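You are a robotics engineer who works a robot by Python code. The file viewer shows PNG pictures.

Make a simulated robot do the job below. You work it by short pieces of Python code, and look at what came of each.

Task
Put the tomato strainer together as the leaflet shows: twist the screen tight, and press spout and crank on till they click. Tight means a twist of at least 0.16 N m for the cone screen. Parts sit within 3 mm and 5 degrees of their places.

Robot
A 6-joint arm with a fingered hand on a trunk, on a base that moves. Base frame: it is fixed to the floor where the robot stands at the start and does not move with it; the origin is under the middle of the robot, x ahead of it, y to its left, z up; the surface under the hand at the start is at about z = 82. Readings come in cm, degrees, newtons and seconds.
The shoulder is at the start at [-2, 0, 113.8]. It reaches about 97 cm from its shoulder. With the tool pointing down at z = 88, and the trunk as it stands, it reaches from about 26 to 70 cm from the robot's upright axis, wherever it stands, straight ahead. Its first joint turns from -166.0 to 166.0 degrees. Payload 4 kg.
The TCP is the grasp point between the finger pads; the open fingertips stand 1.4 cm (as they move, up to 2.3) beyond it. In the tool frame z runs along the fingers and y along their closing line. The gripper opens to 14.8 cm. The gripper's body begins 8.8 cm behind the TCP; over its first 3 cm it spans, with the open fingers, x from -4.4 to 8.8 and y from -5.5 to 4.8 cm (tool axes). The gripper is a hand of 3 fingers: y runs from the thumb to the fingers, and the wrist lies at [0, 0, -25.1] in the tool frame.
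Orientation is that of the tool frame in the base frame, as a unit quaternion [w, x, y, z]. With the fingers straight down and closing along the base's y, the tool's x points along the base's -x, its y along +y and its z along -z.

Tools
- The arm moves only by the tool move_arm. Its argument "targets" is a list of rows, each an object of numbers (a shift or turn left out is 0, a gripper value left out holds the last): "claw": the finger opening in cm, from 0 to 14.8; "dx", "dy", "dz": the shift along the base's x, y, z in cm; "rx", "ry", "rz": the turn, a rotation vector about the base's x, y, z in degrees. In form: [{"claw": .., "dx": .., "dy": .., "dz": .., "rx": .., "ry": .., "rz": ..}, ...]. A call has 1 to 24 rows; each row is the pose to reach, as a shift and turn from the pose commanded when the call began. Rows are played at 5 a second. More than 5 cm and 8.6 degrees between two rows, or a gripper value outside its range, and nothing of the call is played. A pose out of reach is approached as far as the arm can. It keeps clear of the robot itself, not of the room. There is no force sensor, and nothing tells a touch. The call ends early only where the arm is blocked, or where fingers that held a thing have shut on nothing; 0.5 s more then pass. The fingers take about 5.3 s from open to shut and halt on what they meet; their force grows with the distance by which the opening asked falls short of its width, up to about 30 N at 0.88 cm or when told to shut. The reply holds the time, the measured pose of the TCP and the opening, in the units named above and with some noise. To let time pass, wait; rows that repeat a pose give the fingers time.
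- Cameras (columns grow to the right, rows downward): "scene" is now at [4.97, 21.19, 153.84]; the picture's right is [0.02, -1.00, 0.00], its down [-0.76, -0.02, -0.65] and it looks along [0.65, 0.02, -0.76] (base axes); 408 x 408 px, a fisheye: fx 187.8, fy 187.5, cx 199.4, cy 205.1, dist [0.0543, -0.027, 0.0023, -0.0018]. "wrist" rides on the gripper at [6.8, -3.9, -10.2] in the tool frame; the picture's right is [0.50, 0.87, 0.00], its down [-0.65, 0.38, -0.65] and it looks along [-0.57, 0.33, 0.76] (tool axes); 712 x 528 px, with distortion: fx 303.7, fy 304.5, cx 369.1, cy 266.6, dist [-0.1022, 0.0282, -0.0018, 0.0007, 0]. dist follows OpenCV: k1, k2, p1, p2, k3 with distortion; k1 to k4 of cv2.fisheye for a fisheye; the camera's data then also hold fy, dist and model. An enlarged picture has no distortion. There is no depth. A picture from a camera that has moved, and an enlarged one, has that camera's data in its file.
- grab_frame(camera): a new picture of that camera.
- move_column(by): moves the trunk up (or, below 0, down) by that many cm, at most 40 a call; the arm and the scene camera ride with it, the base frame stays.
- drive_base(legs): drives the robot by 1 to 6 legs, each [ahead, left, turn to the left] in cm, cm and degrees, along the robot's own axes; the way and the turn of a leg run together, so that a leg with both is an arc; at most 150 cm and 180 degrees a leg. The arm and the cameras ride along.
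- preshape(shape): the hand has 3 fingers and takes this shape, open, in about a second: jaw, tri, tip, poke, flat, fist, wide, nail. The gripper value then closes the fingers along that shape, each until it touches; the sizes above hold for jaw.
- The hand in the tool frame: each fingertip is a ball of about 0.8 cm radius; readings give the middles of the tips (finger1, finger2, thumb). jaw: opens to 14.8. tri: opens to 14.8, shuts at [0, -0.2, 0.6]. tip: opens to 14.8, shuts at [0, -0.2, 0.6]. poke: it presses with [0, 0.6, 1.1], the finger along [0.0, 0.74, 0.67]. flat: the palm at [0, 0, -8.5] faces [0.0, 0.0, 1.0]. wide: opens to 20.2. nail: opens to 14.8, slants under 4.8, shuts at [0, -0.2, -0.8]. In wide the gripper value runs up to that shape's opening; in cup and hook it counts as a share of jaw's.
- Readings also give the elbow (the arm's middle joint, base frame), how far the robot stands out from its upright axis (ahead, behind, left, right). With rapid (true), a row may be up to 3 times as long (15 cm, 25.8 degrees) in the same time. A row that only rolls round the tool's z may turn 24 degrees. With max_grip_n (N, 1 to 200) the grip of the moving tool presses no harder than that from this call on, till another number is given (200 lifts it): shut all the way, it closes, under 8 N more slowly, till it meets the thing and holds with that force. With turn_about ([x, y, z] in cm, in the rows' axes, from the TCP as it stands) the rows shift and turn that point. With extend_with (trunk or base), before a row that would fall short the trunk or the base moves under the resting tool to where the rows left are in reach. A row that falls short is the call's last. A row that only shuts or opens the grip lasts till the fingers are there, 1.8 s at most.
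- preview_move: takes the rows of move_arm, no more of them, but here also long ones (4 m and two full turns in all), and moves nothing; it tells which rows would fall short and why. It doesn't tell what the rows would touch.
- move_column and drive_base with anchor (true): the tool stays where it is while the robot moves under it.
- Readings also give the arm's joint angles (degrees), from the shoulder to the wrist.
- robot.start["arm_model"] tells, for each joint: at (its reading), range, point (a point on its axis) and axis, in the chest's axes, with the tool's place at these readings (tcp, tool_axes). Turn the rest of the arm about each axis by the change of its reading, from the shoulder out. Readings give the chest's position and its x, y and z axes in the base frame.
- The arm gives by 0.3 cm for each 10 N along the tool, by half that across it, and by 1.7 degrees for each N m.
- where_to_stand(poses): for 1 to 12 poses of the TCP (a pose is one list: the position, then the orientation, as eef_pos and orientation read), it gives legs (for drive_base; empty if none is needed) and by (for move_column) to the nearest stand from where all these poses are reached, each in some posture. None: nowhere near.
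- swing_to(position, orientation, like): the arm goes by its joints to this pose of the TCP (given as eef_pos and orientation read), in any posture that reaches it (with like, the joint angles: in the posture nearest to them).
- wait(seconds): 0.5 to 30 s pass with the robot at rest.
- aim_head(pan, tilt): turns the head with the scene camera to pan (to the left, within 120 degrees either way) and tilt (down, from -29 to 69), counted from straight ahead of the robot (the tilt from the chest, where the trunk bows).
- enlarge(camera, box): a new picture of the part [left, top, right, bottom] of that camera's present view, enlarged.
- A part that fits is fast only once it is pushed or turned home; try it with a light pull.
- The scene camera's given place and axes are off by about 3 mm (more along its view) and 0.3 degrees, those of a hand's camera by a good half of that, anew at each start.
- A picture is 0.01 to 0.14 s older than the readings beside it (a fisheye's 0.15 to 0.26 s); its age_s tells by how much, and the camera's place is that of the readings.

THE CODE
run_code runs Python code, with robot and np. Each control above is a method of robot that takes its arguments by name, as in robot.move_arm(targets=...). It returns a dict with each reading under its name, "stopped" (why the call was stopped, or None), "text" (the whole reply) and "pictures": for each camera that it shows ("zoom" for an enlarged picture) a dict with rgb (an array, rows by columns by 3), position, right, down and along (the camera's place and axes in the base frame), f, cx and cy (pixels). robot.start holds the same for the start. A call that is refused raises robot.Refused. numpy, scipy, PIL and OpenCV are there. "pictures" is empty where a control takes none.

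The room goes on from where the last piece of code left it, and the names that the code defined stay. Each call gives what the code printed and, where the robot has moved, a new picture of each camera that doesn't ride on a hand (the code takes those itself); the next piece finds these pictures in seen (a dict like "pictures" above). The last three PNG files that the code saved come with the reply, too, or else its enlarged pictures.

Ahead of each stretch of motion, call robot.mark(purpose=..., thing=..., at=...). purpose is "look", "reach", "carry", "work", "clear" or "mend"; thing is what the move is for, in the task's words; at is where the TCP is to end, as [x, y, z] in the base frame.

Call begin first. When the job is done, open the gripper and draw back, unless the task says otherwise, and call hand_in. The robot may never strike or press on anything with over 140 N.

Request:
begin()

```text
The code runs in /workdir/runs/start0.
t: 0.0
eef_pos: [42.74, 9.62, 119.81]
orientation: [0.0, 0.0, 1.0, -0.001]
gripper_width: 14.82
shape: jaw
fingertips: [[7.13, 4.06, 0.62], [-7.11, 4.12, 0.62], [0.0, -8.2, 0.62]]
joint angles: [-13.4, 5.1, 0.0, 92.6, -1.6, 75.7, -76.3]
elbow: [9.16, 1.4, 149.77]
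trunk travel left (down, up): [-28.7, 3.0]
robot x, y, heading: [-0.28, 0.23, 0.1]
stands out: [50.9, 26.8, 33.3, 26.0]
chest position: [-4.95, -0.02, 114.29]
chest axes: [[0.993, 0.0, -0.1184], [0.0, 1.0, 0.0], [0.1184, 0.0, 0.993]]
head pan, tilt: [1.4, 49.6]
at 0 s; pictures: scene
```

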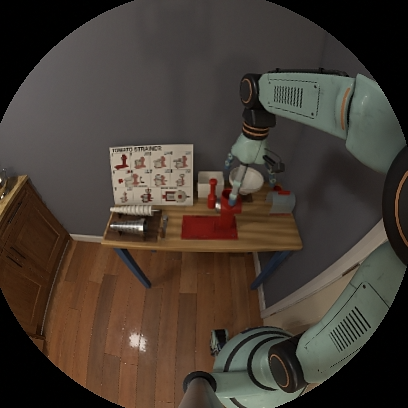

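```python
from PIL import Image
import cv2
def save(p,name):
    Image.fromarray(p['rgb']).save(name)
print(robot.start.keys())
print(robot.start['arm_model'])
r=robot.enlarge(camera='scene',box=[104,130,200,226]); z1=r['pictures']['zoom']; save(z1,'a.png'); print(z1['rgb'].shape, {k:v for k,v in z1.items() if k!='rgb'})
r=robot.enlarge(camera='scene',box=[95,110,305,290]); z2=r['pictures']['zoom']; save(z2,'b.png')
r=robot.grab_frame(camera='wrist'); w0=r['pictures']['wrist']; save(w0,'c.png');print({k:v for k,v in w0.items() if k!='rgb'})
```

```text
dict_keys(['stopped', 'text', 't', 'eef_pos', 'orientation', 'gripper_width', 'shape', 'fingertips', 'joint angles', 'elbow', 'trunk travel left (down, up)', 'robot x, y, heading', 'stands out', 'chest position', 'chest axes', 'head pan, tilt', 'pictures', 'arm_model'])
{'at': [-13.4, 5.07, 0.0, 92.61, -1.63, 75.68, -76.29], 'range': [[-164.0, 164.0], [-84.0, 118.0], [0.0, 0.0], [2.0, 147.0], [-164.0, 164.0], [-115.0, 115.0], [-172.0, 172.0]], 'point': [[3.0, 0.0, -16.75], [3.0, 0.0, 0.0], [3.97, 0.23, 11.19], [9.9, 1.64, 36.96], [21.06, 4.3, 39.25], [43.72, 9.7, 36.1], [44.55, 9.7, 29.15]], 'axis': [[0.0, 0.0, -1.0], [-0.2317, 0.9728, 0.0], [0.0, 0.0, 0.0], [-0.2317, 0.9728, 0.0], [0.9641, 0.2296, -0.1337], [-0.2353, 0.9715, -0.0282], [0.1189, -0.0001, -0.9929]], 'slides': [False, False, False, False, False, False, False], 'tcp': [46.7, 9.7, 11.21], 'tool_axes': [[-0.9929, 0.0, -0.1189], [0.0, 1.0, -0.0001], [0.1189, -0.0001, -0.9929]]}
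(408, 408, 3) {'position': array([  4.97,  21.19, 153.84]), 'right': array([ 0.0249, -0.9997,  0.    ]), 'down': array([-0.7612, -0.019 , -0.6482]), 'along': array([ 0.648 ,  0.0162, -0.7615]), 'f': 700.6, 'cx': 405.5, 'cy': 321.7, 'age_s': 0.217}
{'position': array([ 35.86,   5.78, 130.04]), 'right': array([-0.5011,  0.8654,  0.0009]), 'down': array([0.6546, 0.3784, 0.6545]), 'along': array([ 0.5661,  0.3286, -0.756 ]), 'f': 303.7, 'cx': 369.1, 'cy': 266.6, 'fy': 304.5, 'dist': array([-0.1022,  0.0282, -0.0018,  0.0007,  0.    ]), 'model': 'radial', 'age_s': 0.044}
at 0 s; pictures: a.png, b.png, c.png
```

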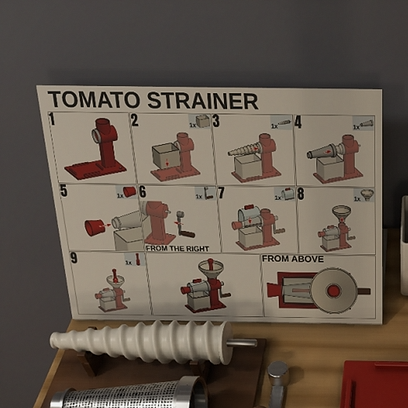

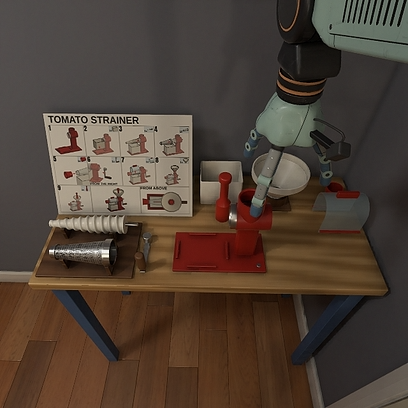

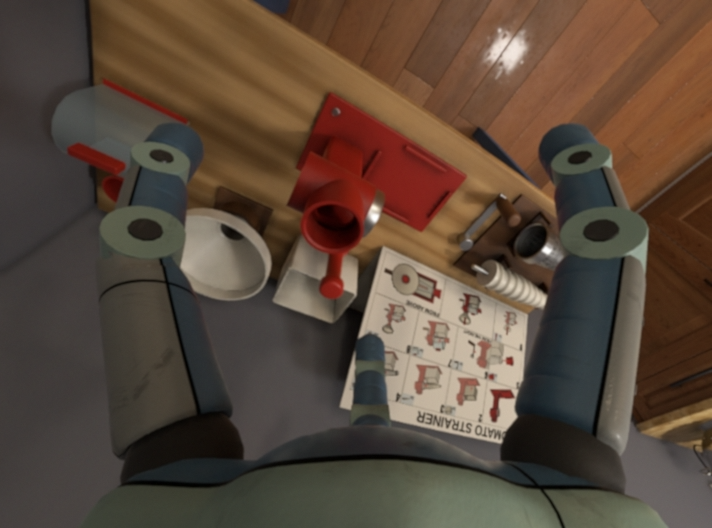

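```python
def zoom(box,cam='scene'):
    r=robot.enlarge(camera=cam,box=[float(b) for b in box]); return r['pictures']['zoom']
def up(p,s=2):
    a=p['rgb'] if isinstance(p,dict) else p
    return cv2.resize(a,None,fx=s,fy=s,interpolation=cv2.INTER_CUBIC)
def sv(a,name): Image.fromarray(a).save(name)
def sq(cx,cy,h): return [cx-h,cy-h,cx+h,cy+h]
a=zoom(sq(132,166,24)); b=zoom(sq(172,166,24)); c=zoom(sq(132,188,24)); d=zoom(sq(172,188,24))
print(a['rgb'].shape)
sv(np.hstack([up(a),up(b)]),'a.png'); sv(np.hstack([up(c),up(d)]),'b.png')
```

```text
(408, 408, 3)
at 0 s; pictures: a.png, b.png
```

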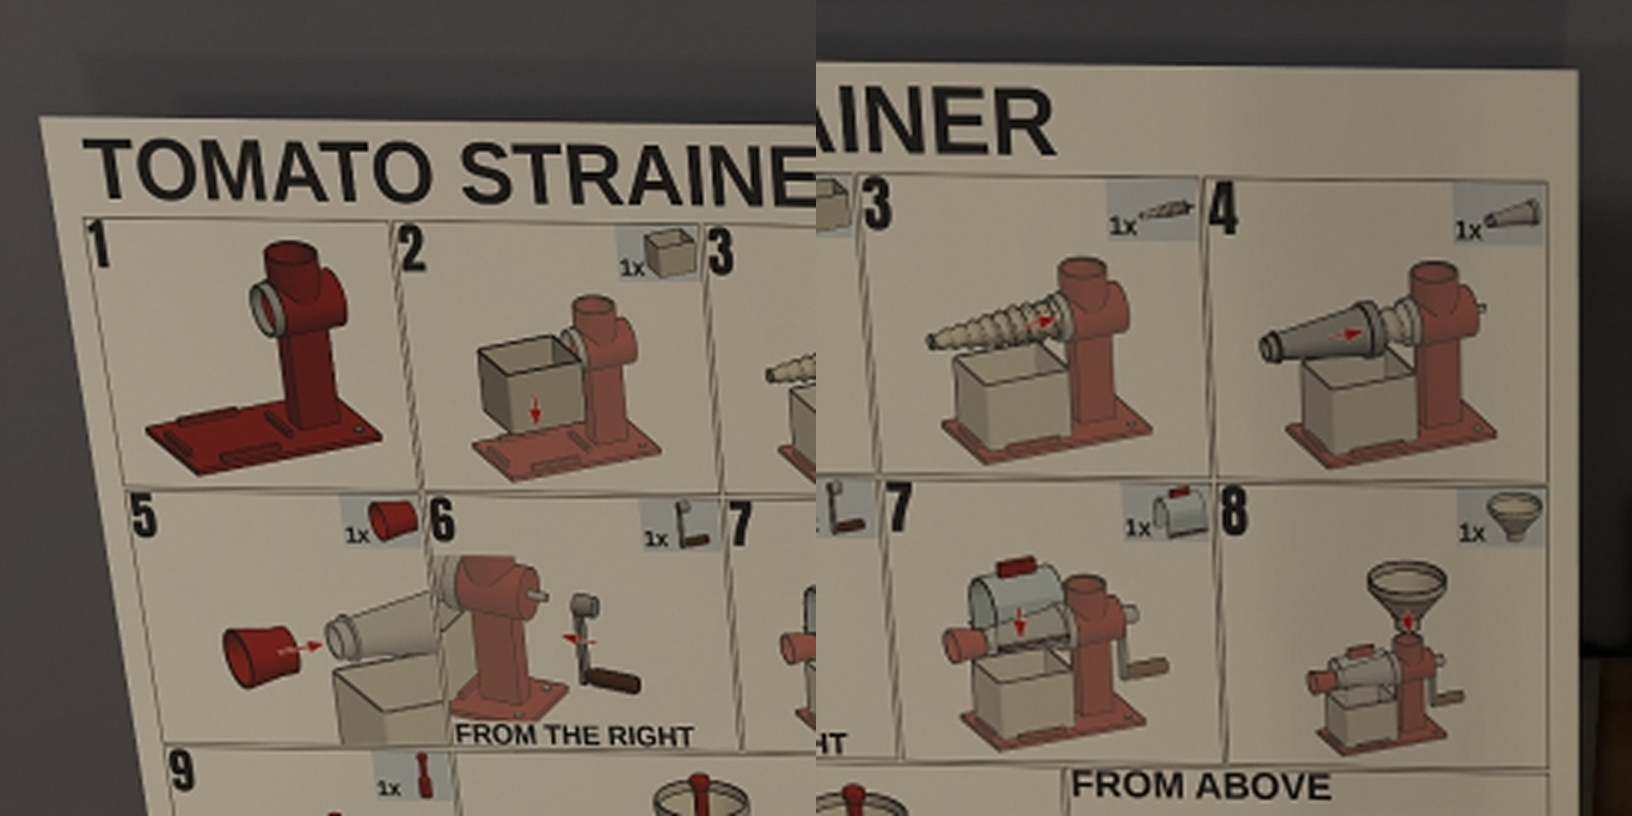

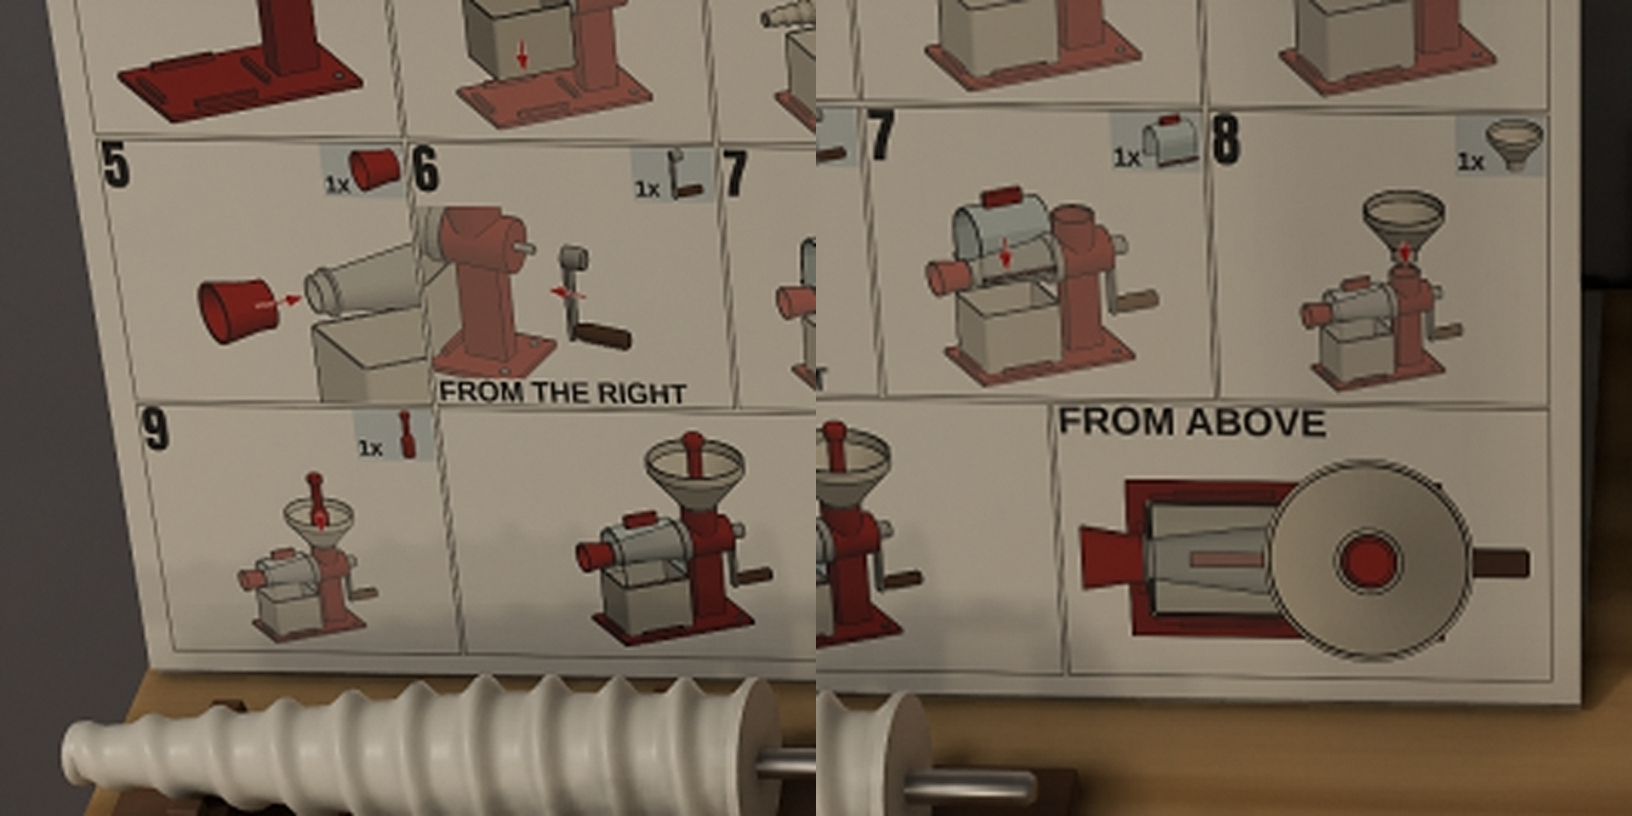

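```python
Z={}
Z['left']=zoom(sq(138,222,36)); Z['base']=zoom(sq(212,214,36)); Z['tub']=zoom(sq(216,192,26)); Z['right']=zoom(sq(274,200,30))
Z['hop']=zoom(sq(246,186,26)); Z['crank']=zoom(sq(160,228,18))
sv(np.hstack([up(Z['left']),up(Z['crank'])]),'a.png'); sv(np.hstack([up(Z['base']),up(Z['tub'])]),'b.png'); sv(np.hstack([up(Z['hop']),up(Z['right'])]),'c.png')
for k,p in Z.items(): print(k,{k:v for k,v in p.items() if k!='rgb'})
```

```text
left {'position': array([  4.97,  21.19, 153.84]), 'right': array([ 0.0249, -0.9997,  0.    ]), 'down': array([-0.7612, -0.019 , -0.6482]), 'along': array([ 0.648 ,  0.0162, -0.7615]), 'f': 925.3, 'cx': 533.7, 'cy': 109.6, 'age_s': 0.217}
base {'position': array([  4.97,  21.19, 153.84]), 'right': array([ 0.0249, -0.9997,  0.    ]), 'down': array([-0.7612, -0.019 , -0.6482]), 'along': array([ 0.648 ,  0.0162, -0.7615]), 'f': 1030.1, 'cx': 131.3, 'cy': 152.4, 'age_s': 0.217}
tub {'position': array([  4.97,  21.19, 153.84]), 'right': array([ 0.0249, -0.9997,  0.    ]), 'down': array([-0.7612, -0.019 , -0.6482]), 'along': array([ 0.648 ,  0.0162, -0.7615]), 'f': 1435.9, 'cx': 72.9, 'cy': 307.7, 'age_s': 0.217}
right {'position': array([  4.97,  21.19, 153.84]), 'right': array([ 0.0249, -0.9997,  0.    ]), 'down': array([-0.7612, -0.019 , -0.6482]), 'along': array([ 0.648 ,  0.0162, -0.7615]), 'f': 1079.5, 'cx': -260.6, 'cy': 237.1, 'age_s': 0.217}
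hop {'position': array([  4.97,  21.19, 153.84]), 'right': array([ 0.0249, -0.9997,  0.    ]), 'down': array([-0.7612, -0.019 , -0.6482]), 'along': array([ 0.648 ,  0.0162, -0.7615]), 'f': 1355.9, 'cx': -149.2, 'cy': 351.5, 'age_s': 0.217}
crank {'position': array([  4.97,  21.19, 153.84]), 'right': array([ 0.0249, -0.9997,  0.    ]), 'down': array([-0.7612, -0.019 , -0.6482]), 'along': array([ 0.648 ,  0.0162, -0.7615]), 'f': 1522.0, 'cx': 533.3, 'cy': 11.0, 'age_s': 0.217}
at 0 s; pictures: a.png, b.png, c.png
```

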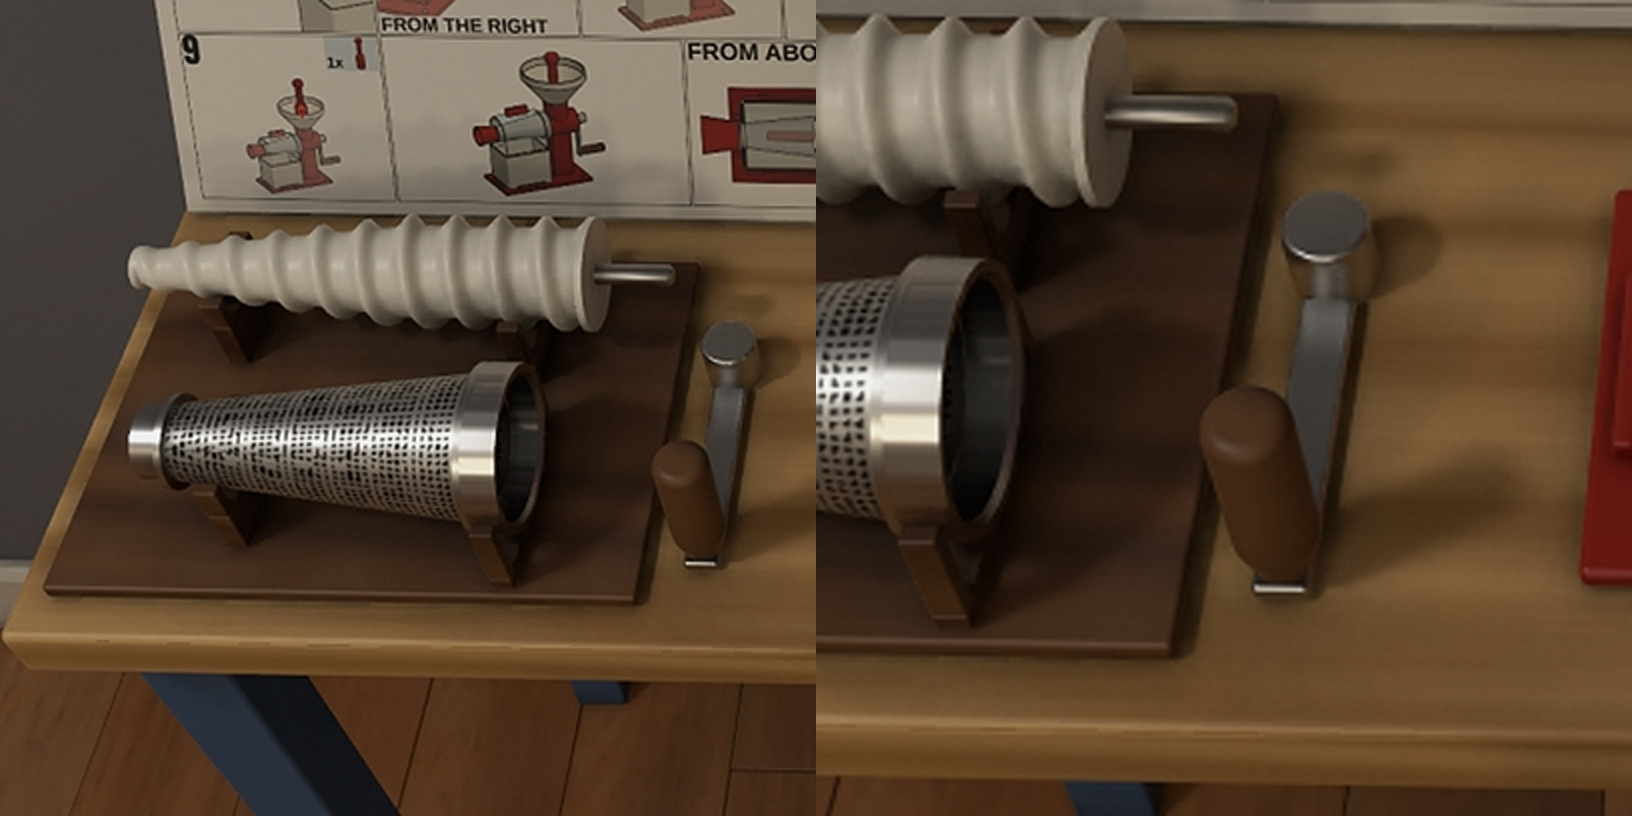

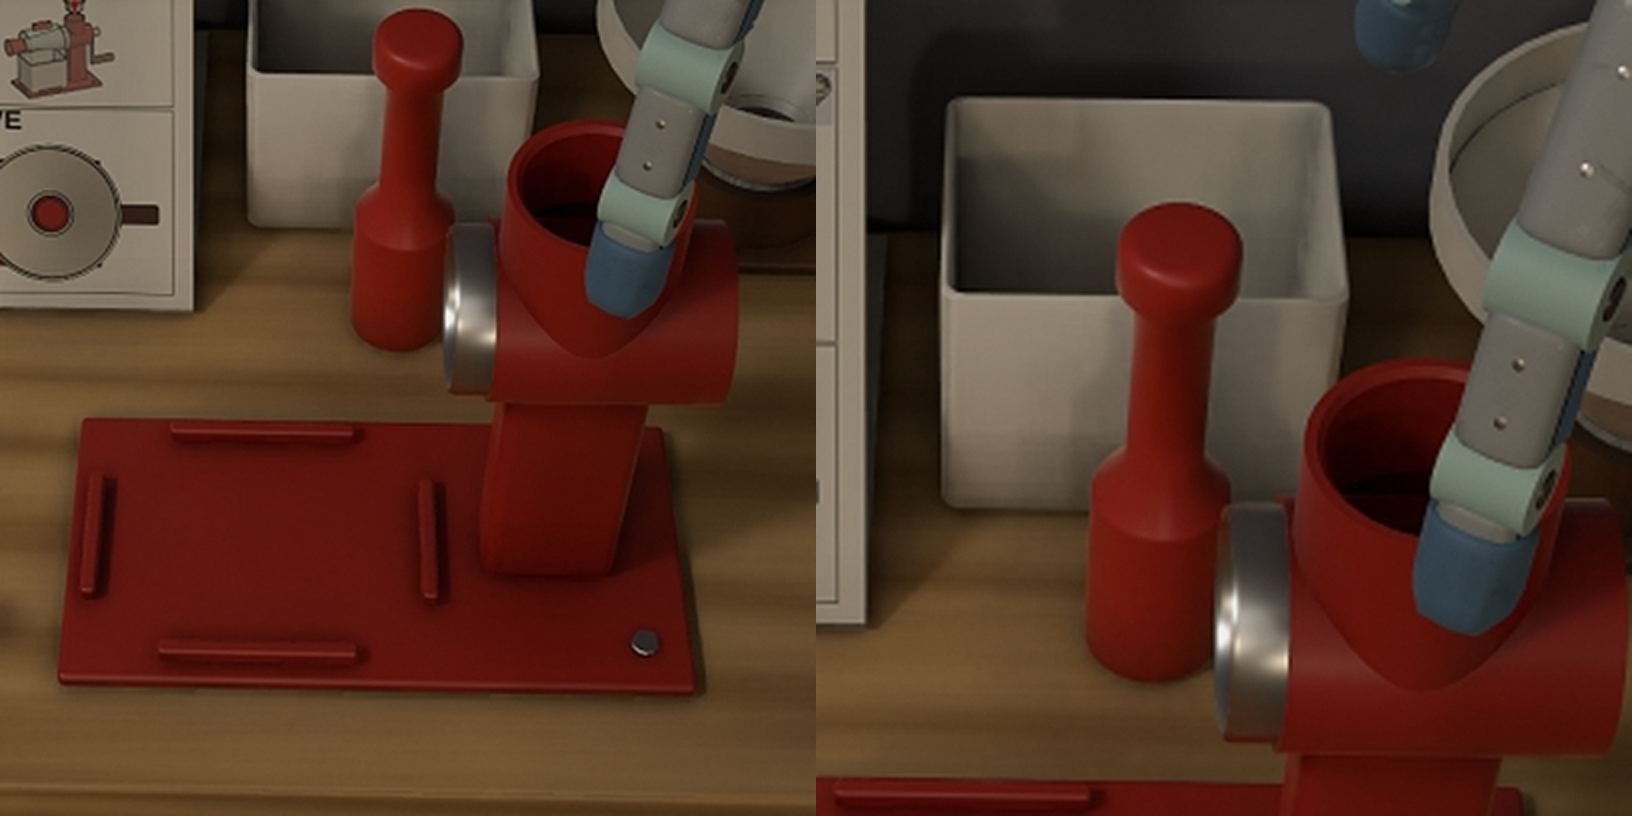

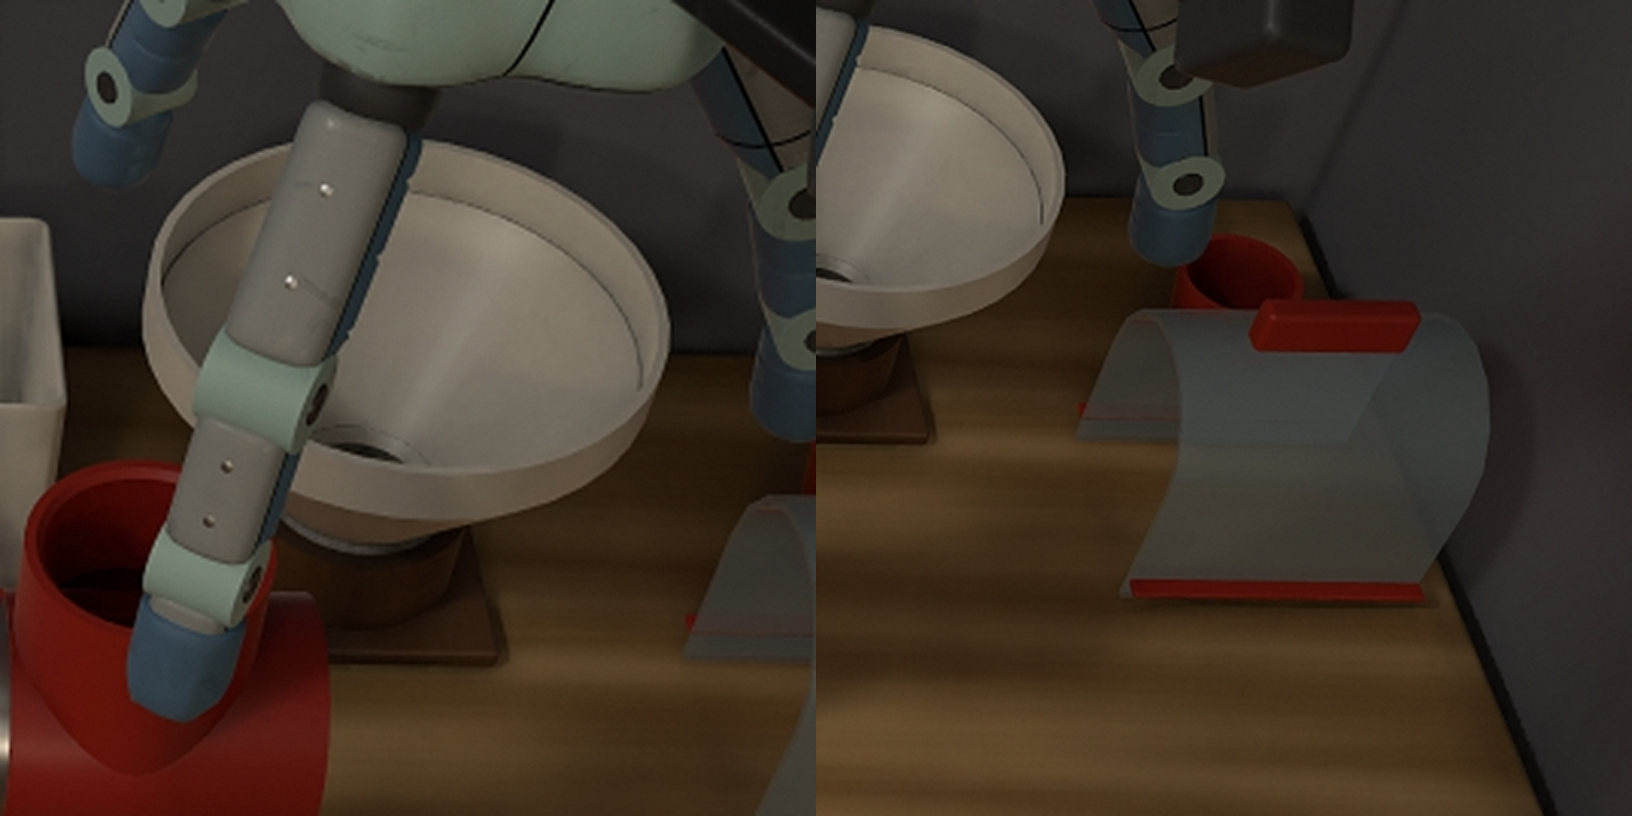

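```python
W={}
def wq(cx,cy,h): return [cx-h*712/528,cy-h,cx+h*712/528,cy+h]
W['body']=zoom(wq(365,195,110),'wrist'); W['tub']=zoom(wq(300,262,70),'wrist'); W['left']=zoom(wq(510,250,66),'wrist'); W['right']=zoom(wq(135,145,75),'wrist'); W['hop']=zoom(wq(235,245,62),'wrist')
sv(up(W['body']),'a.png'); sv(up(W['tub']),'b.png'); sv(up(W['left']),'c.png')
for k,p in W.items(): print(k,p['rgb'].shape,{k:v for k,v in p.items() if k!='rgb'})
```

```text
body (526, 712, 3) {'position': array([ 35.86,   5.78, 130.04]), 'right': array([-0.5011,  0.8654,  0.0009]), 'down': array([0.6546, 0.3784, 0.6545]), 'along': array([ 0.5661,  0.3286, -0.756 ]), 'f': 690.4, 'cx': 366.7, 'cy': 435.3, 'age_s': 0.044}
tub (526, 712, 3) {'position': array([ 35.86,   5.78, 130.04]), 'right': array([-0.5011,  0.8654,  0.0009]), 'down': array([0.6546, 0.3784, 0.6545]), 'along': array([ 0.5661,  0.3286, -0.756 ]), 'f': 1105.1, 'cx': 617.8, 'cy': 279.3, 'age_s': 0.044}
left (526, 712, 3) {'position': array([ 35.86,   5.78, 130.04]), 'right': array([-0.5011,  0.8654,  0.0009]), 'down': array([0.6546, 0.3784, 0.6545]), 'along': array([ 0.5661,  0.3286, -0.756 ]), 'f': 1128.5, 'cx': -193.5, 'cy': 326.9, 'age_s': 0.044}
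right (526, 712, 3) {'position': array([ 35.86,   5.78, 130.04]), 'right': array([-0.5011,  0.8654,  0.0009]), 'down': array([0.6546, 0.3784, 0.6545]), 'along': array([ 0.5661,  0.3286, -0.756 ]), 'f': 925.6, 'cx': 1126.3, 'cy': 661.9, 'age_s': 0.044}
hop (526, 712, 3) {'position': array([ 35.86,   5.78, 130.04]), 'right': array([-0.5011,  0.8654,  0.0009]), 'down': array([0.6546, 0.3784, 0.6545]), 'along': array([ 0.5661,  0.3286, -0.756 ]), 'f': 1202.0, 'cx': 912.4, 'cy': 352.1, 'age_s': 0.044}
at 0 s; pictures: a.png, b.png, c.png
```

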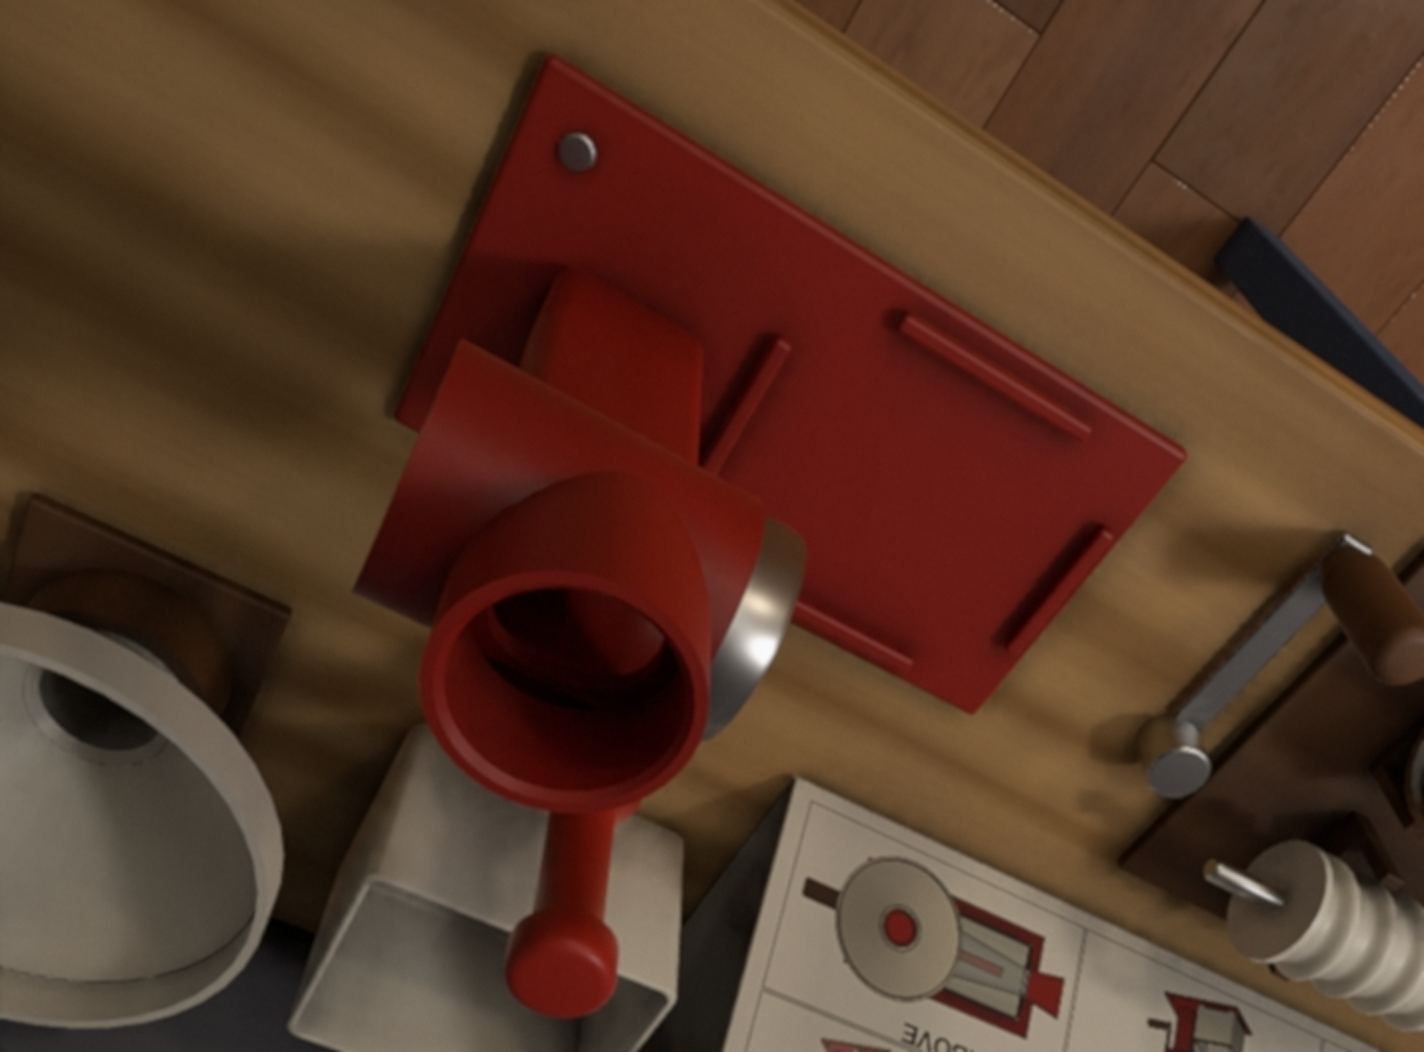

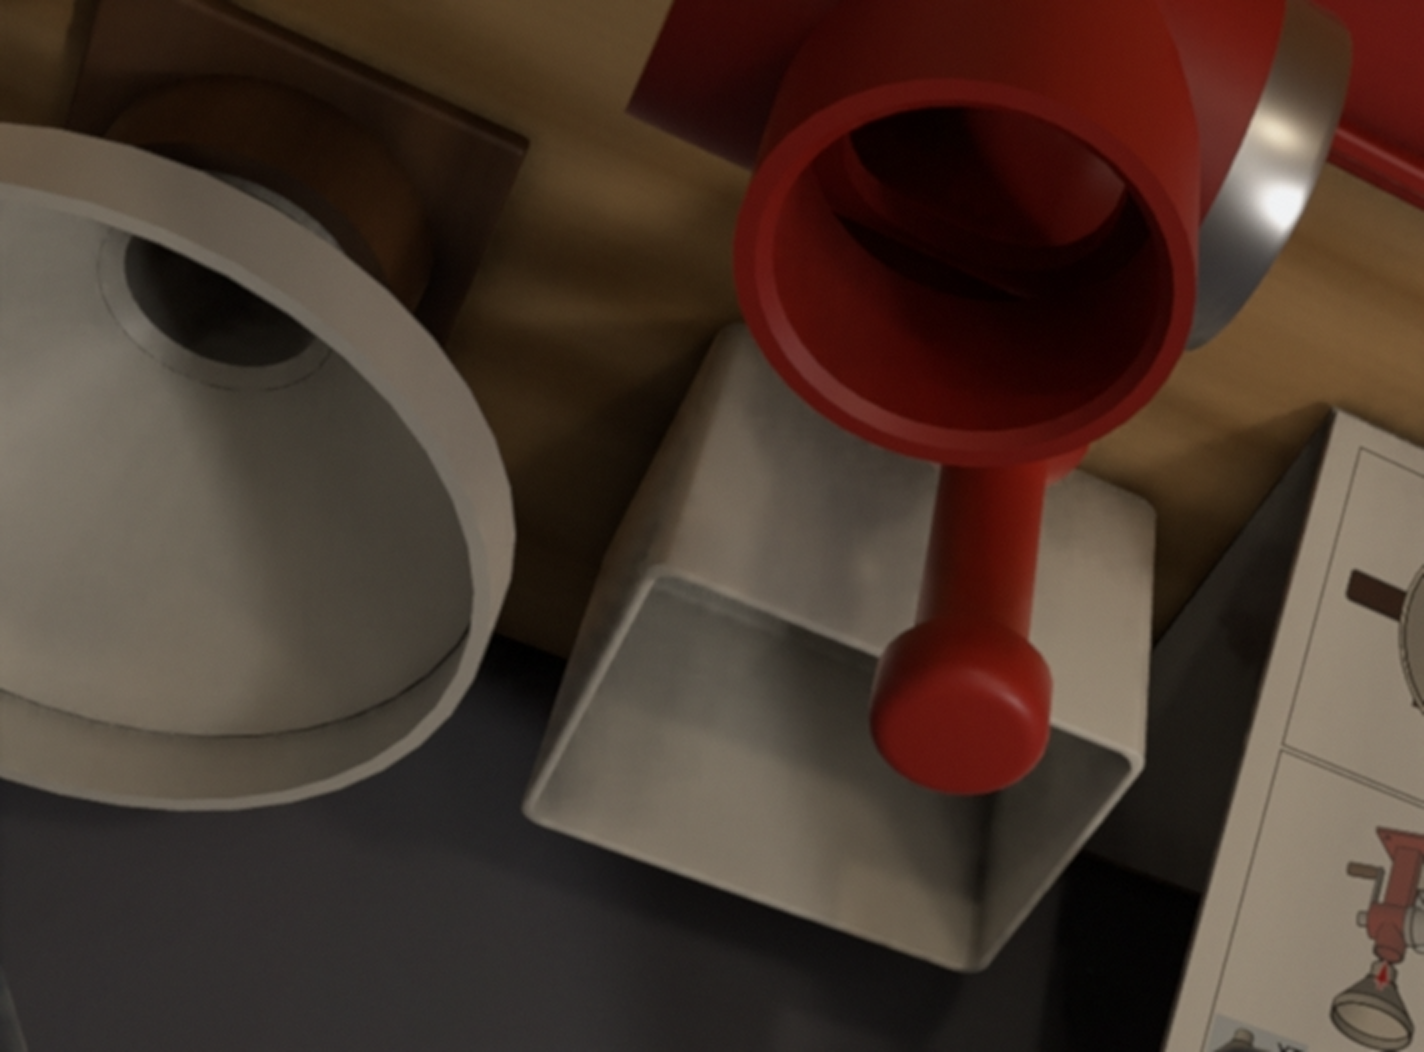

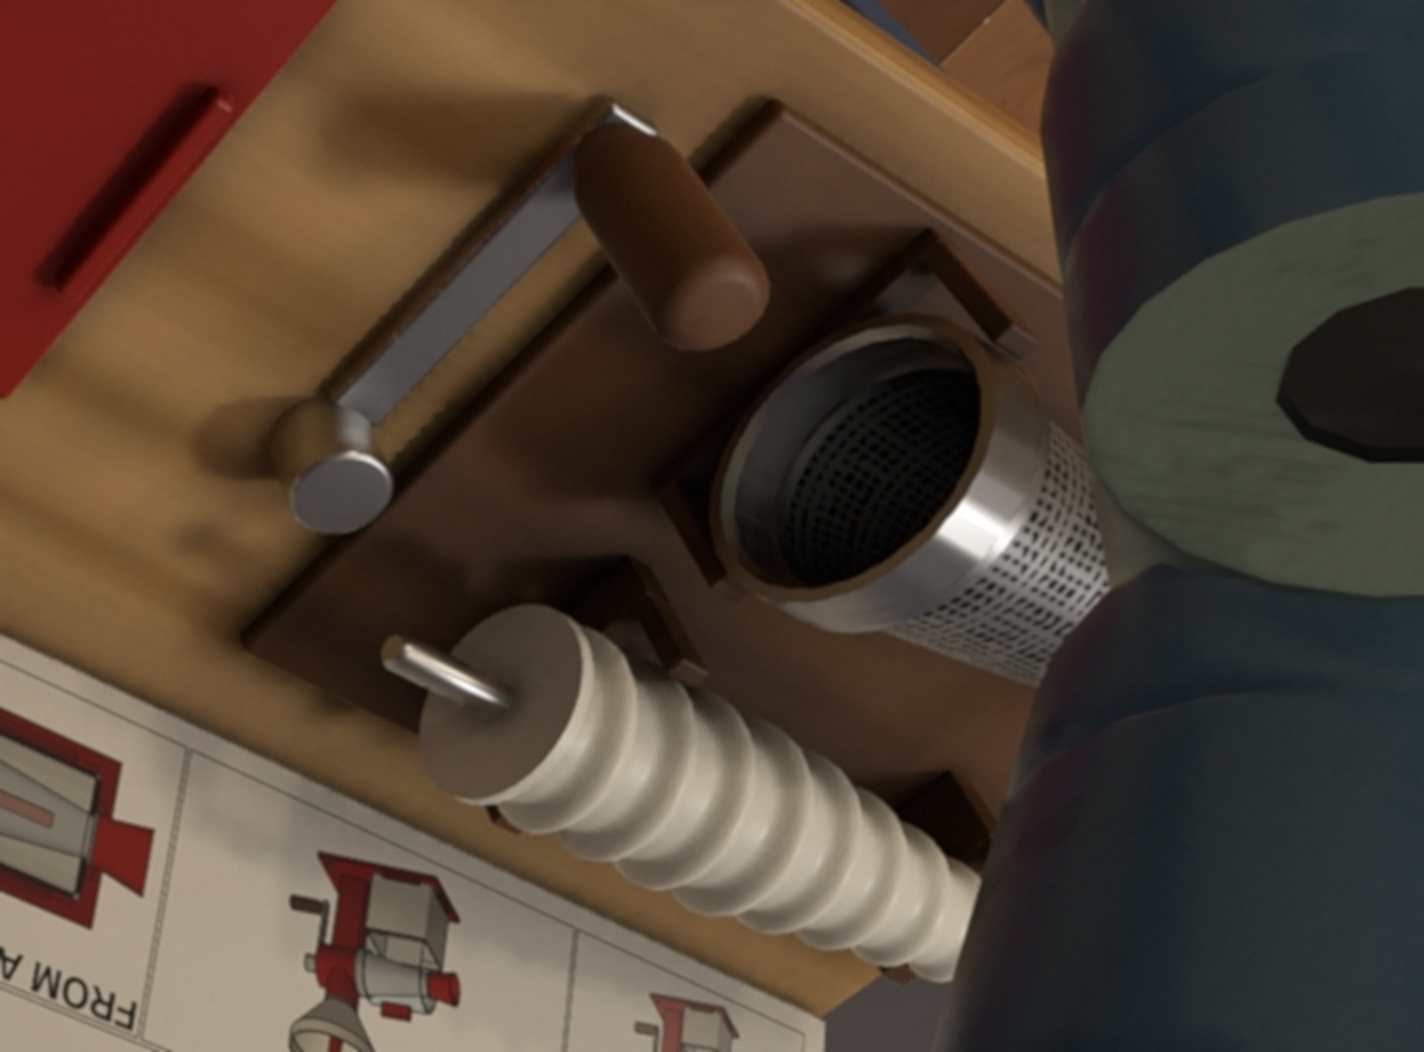

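```python
np.set_printoptions(precision=2,suppress=True,linewidth=160)
def ray(p,u,v,s=2,ox=0):
    # u,v in displayed (s-times) picture
    u=(u-ox+0.5)/s-0.5; v=(v+0.5)/s-0.5
    x=(u-p['cx'])/p['f']; y=(v-p['cy'])/p.get('fy',p['f'])
    if 'dist' in p and p.get('model')=='radial':
        q=cv2.undistortPoints(np.array([[[x,y]]],float),np.eye(3),np.array(p['dist'],float))[0,0]; x,y=q
    elif 'dist' in p:
        q=cv2.fisheye.undistortPoints(np.array([[[x,y]]],float),np.eye(3),np.array(p['dist'],float))[0,0]; x,y=q
    d=p['right']*x+p['down']*y+p['along']
    return np.array(p['position'],float),d/np.linalg.norm(d)
def tri(*rs):
    A=np.zeros((3,3));b=np.zeros(3)
    for o,d in rs:
        M=np.eye(3)-np.outer(d,d);A+=M;b+=M@o
    P=np.linalg.solve(A,b)
    return P,round(float(max(np.linalg.norm(np.cross(P-o,d)) for o,d in rs)),2)
def hit(r,val,ax=2):
    o,d=r; return o+d*(val-o[ax])/d[ax]
def proj(p,P,s=2):
    P=np.atleast_2d(P)-p['position']
    M=np.stack([p['right'],p['down'],p['along']],1)
    c=np.linalg.solve(M,P.T).T
    x=c[:,0]/c[:,2];y=c[:,1]/c[:,2]
    if p.get('model')=='radial':
        k1,k2,p1,p2,k3=p['dist'];r2=x*x+y*y;k=1+k1*r2+k2*r2*r2
        x,y=x*k+2*p1*x*y+p2*(r2+2*x*x),y*k+p1*(r2+2*y*y)+2*p2*x*y
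    return np.stack([(x*p['f']+p['cx']+.5)*s-.5,(y*p.get('fy',p['f'])+p['cy']+.5)*s-.5],1)
b=Z['base'];w=W['body']
for n,a,c in [('bolt',(645,642),(576,153)),('corner near right',(695,688),(550,58)),('near left',(59,678),(1186,456)),('far left',(84,419),(972,713)),('far right',(663,428),(395,416)),
  ('near rib L',(160,646),(1089,434)),('near rib R',(356,650),(903,322)),('left rib near',(88,590),(1108,534)),('left rib far',(97,474),(1010,650)),('right rib near',(431,594),(784,343)),('far rib L',(171,428),(912,664))]:
    print(n,tri(ray(b,*a),ray(w,*c)))
t=Z['tub'];w=W['tub']
for n,a,c in [('tub NL',(942,294),(1143,760)),('tub NR',(1347,300),(655,568)),('tub FL',(950,97),(980,973)),('tub FR',(1330,102),(522,815)),('plunger top',(1179,242),(957,730))]:
    print(n,tri(ray(t,*a,ox=816),ray(w,*c)))
t=Z['crank'];w=W['left']
for n,a,c in [('hub top',(1326,226),(340,492)),('handle top',(1245,418),(716,305)),('arm end',(1279,587),(633,120)),('shaft end',(1234,113),(394,652)),('shaft root',(1106,112),(503,700)),('board NR',(1177,646),(775,105))]:
    print(n,tri(ray(t,*a,ox=816),ray(w,*c)))
sv(up(W['right']),'a.png'); sv(up(W['hop']),'b.png')
```

```text
bolt (array([47.92,  7.18, 83.3 ]), 0.0)
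corner near right (array([46.04,  5.39, 83.08]), 0.0)
near left (array([45.9 , 30.24, 83.14]), 0.08)
far left (array([58.68, 30.3 , 83.05]), 0.08)
far right (array([58.75,  5.36, 83.03]), 0.01)
near rib L (array([46.78, 26.28, 84.19]), 0.05)
near rib R (array([46.92, 18.64, 83.94]), 0.04)
left rib near (array([49.36, 29.32, 84.11]), 0.09)
left rib far (array([55.19, 29.41, 83.84]), 0.06)
right rib near (array([49.47, 15.62, 84.04]), 0.0)
far rib L (array([57.58, 26.44, 83.94]), 0.05)
tub NL (array([70.92, 23.5 , 92.07]), 0.15)
tub NR (array([70.9 , 10.88, 92.13]), 0.15)
tub FL (array([79.98, 23.48, 92.46]), 0.12)
tub FR (array([80.03, 10.88, 92.48]), 0.13)
plunger top (array([65.51, 16.62, 99.2 ]), 0.06)
hub top (array([55.79, 38.19, 85.02]), 0.14)
handle top (array([46.09, 38.08, 90.01]), 0.06)
arm end (array([45.32, 38.18, 83.09]), 0.08)
shaft end (array([57.55, 40.61, 87.88]), 0.17)
shaft root (array([57.43, 44.14, 87.88]), 0.11)
board NR (array([43.39, 40.5 , 83.34]), 0.09)
at 0 s; pictures: a.png, b.png
```

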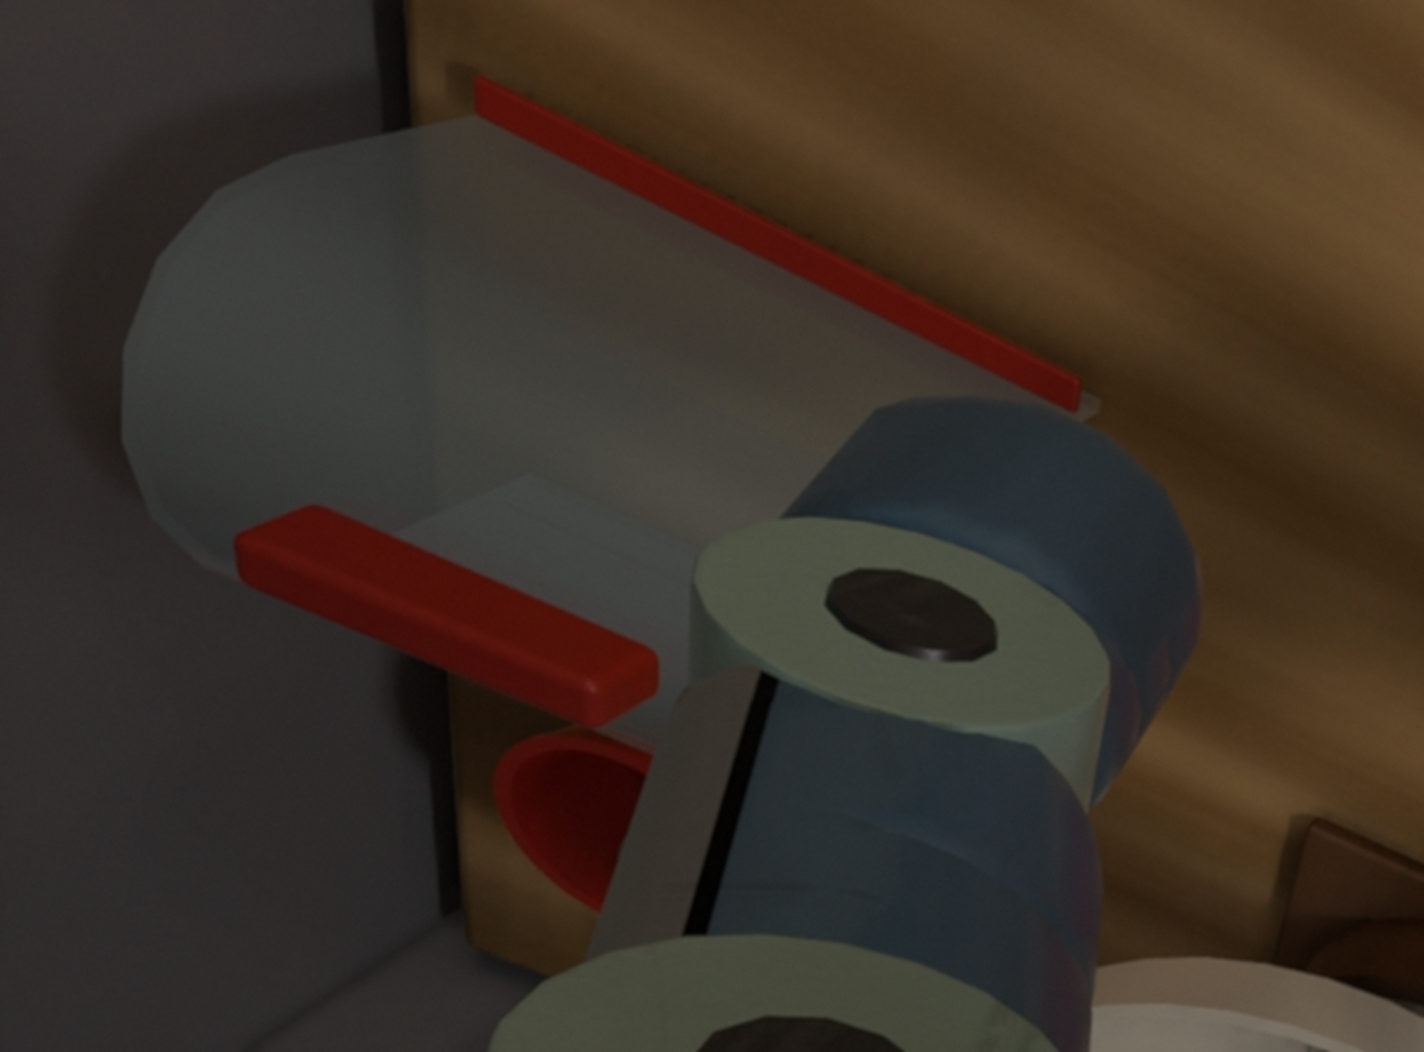

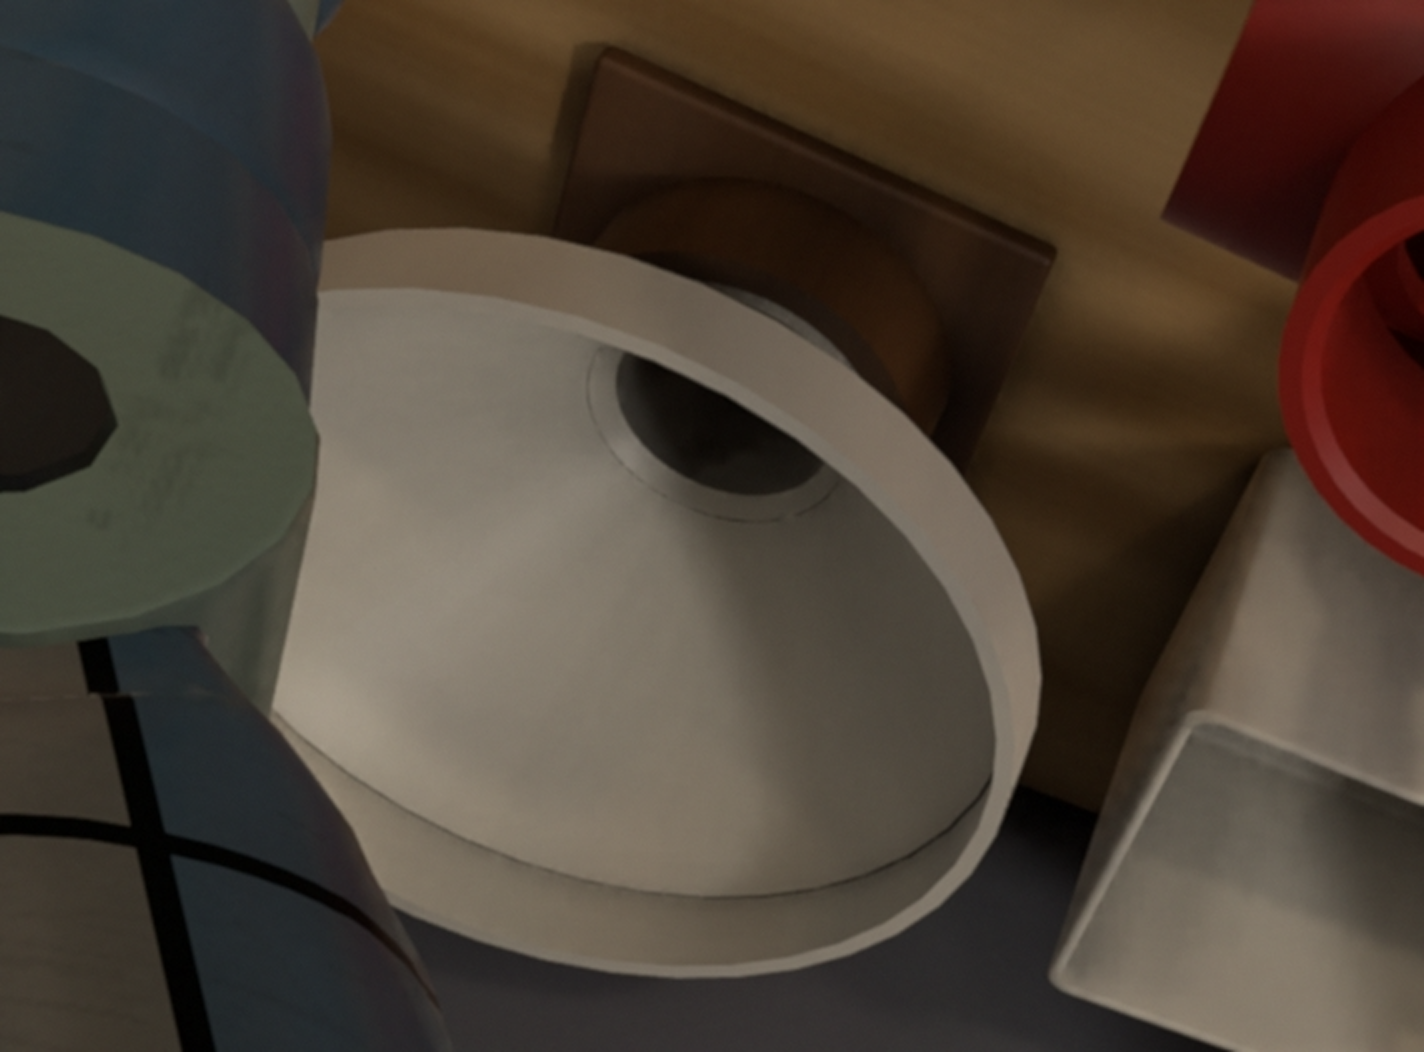

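```python
from scipy.optimize import least_squares
from scipy.spatial.transform import Rotation as Rot, Slerp
def circ(c,n,r,N=360):
    n=np.array(n,float);n/=np.linalg.norm(n)
    a=np.cross(n,[1,0,0] if abs(n[0])<.9 else [0,1,0]);a/=np.linalg.norm(a);b=np.cross(n,a)
    t=np.linspace(0,2*np.pi,N)
    return np.array(c)+r*(np.outer(np.cos(t),a)+np.outer(np.sin(t),b))
def fitcirc(rays,c0,r0,n):
    n=np.array(n,float)
    def f(x):
        res=[]
        C=circ(x[:3],n,x[3],1440)
        for o,d in rays:
            P=o+d*((x[:3]-o)@n)/(d@n)
            sg=np.sign(np.linalg.norm(P-x[:3])-x[3])
            res.append(sg*np.linalg.norm(np.cross(C-o,d),axis=1).min())
        return res
    s=least_squares(f,list(c0)+[r0],diff_step=1e-4)
    return s.x,np.abs(s.fun).max()
def rays(p,pts,ox=0,s=2): return [ray(p,u,v,s=s,ox=ox) for u,v in pts]
# throat outer top rim
R=rays(W['tub'],[(735,262),(760,350),(860,440),(985,466),(1100,435),(1175,355),(1195,280),(950,78),(850,98),(1080,112)])+rays(Z['base'],[(506,185),(530,140),(590,120),(615,121),(520,222),(570,247)])+rays(Z['tub'],[(1303,440),(1340,382),(1420,358),(1330,500),(1400,538)],ox=816)
print('throat outer',fitcirc(R,[52,10,104],3,[0,0,1]))
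R=rays(W['hop'],[(400,288),(560,315),(700,372),(870,487),(970,605),(1012,740),(975,865),(880,945),(700,978),(500,950)])+rays(Z['hop'],[(150,255),(190,182),(280,141),(450,142),(550,175),(640,252),(670,330),(640,418),(540,470),(420,481),(320,462)])
print('hopper top',fitcirc(R,[68,0,97],7,[0,0,1]))
R=rays(W['right'],[(494,790),(520,743),(580,732),(640,750),(520,850),(590,905)])+rays(Z['right'],[(1177,272),(1225,234),(1270,244),(1301,275),(1298,297),(1190,295)],ox=816)
print('spout top',fitcirc(R,[72,-17,86],2,[0,0,1]))
R=rays(W['left'],[(710,505),(735,420),(800,350),(890,316),(970,335),(1000,400),(975,490),(900,570),(810,602),(740,580)])+rays(Z['crank'],[(985,258),(1015,290),(1025,370),(1010,480),(975,540),(945,505),(940,420),(955,310)],ox=816)
print('screen mouth',fitcirc(R,[48,46,88],3,[0,1,0]))
R=rays(W['tub'],[(1352,50),(1343,120),(1310,205),(1270,275),(1225,330),(1195,348)])+rays(Z['tub'],[(1222,512),(1216,560),(1215,640),(1218,700),(1226,738)],ox=816)
print('body collar end',fitcirc(R,[52.3,15.5,98],3,[0,1,0]))
t=Z['right'];w=W['right']
for n,a,c in [('handle top NL',(1266,316),(592,688)),('handle top NR',(1420,319),(236,545)),('handle top FL',(1265,301),(592,726)),('handle top FR',(1414,303),(243,583)),('handle bot NL',(1254,350),(655,655)),('strip L',(1131,599),(1080,381)),('strip R',(1423,601),(480,76)),('far bottom R',(1347,441),(528,476)),('near bottom L',(1120,597),(1100,402)),('table FR',(1288,202),(470,945))]:
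    print(n,tri(ray(t,*a,ox=816),ray(w,*c)))
print('hop stand',tri(ray(Z['hop'],503,655),ray(W['hop'],607,54)))
print('barrel end pts',hit(ray(W['body'],462,341),52.3-3,0),hit(ray(W['body'],354,589),52.3+3,0))
```

```text
throat outer (array([ 52.57,  11.14, 104.37,   3.15]), np.float64(0.12523146180925096))
hopper top (array([74.85, -0.55, 93.66,  8.74]), np.float64(0.24489509934992748))
spout top (array([ 85.57, -15.52,  99.42, -23.39]), np.float64(1.9318582904040158))
screen mouth (array([47.95, 45.45, 87.98,  3.63]), np.float64(0.16075668339941068))
body collar end (array([52.25, 15.73, 98.39,  3.05]), np.float64(0.07462852063319757))
handle top NL (array([ 64.17, -14.74,  94.82]), 0.19)
handle top NR (array([ 64.87, -20.99,  94.13]), 0.12)
handle top FL (array([ 65.65, -15.24,  94.13]), 0.11)
handle top FR (array([ 65.54, -20.86,  94.31]), 0.08)
handle bot NL (array([ 64.95, -15.31,  92.09]), 0.11)
strip L (array([ 60.04, -12.26,  82.15]), 0.08)
strip R (array([ 59.51, -23.72,  83.14]), 0.06)
far bottom R (array([ 69.03, -23.67,  82.23]), 0.01)
near bottom L (array([ 60.58, -12.04,  81.59]), 0.03)
table FR (array([ 87.77, -27.21,  79.42]), 0.09)
hop stand (array([67.92, -4.92, 83.37]), 0.11)
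barrel end pts [49.3   6.2  97.29] [55.3   6.23 99.7 ]
at 0 s; pictures: none, as the robot has not moved
```

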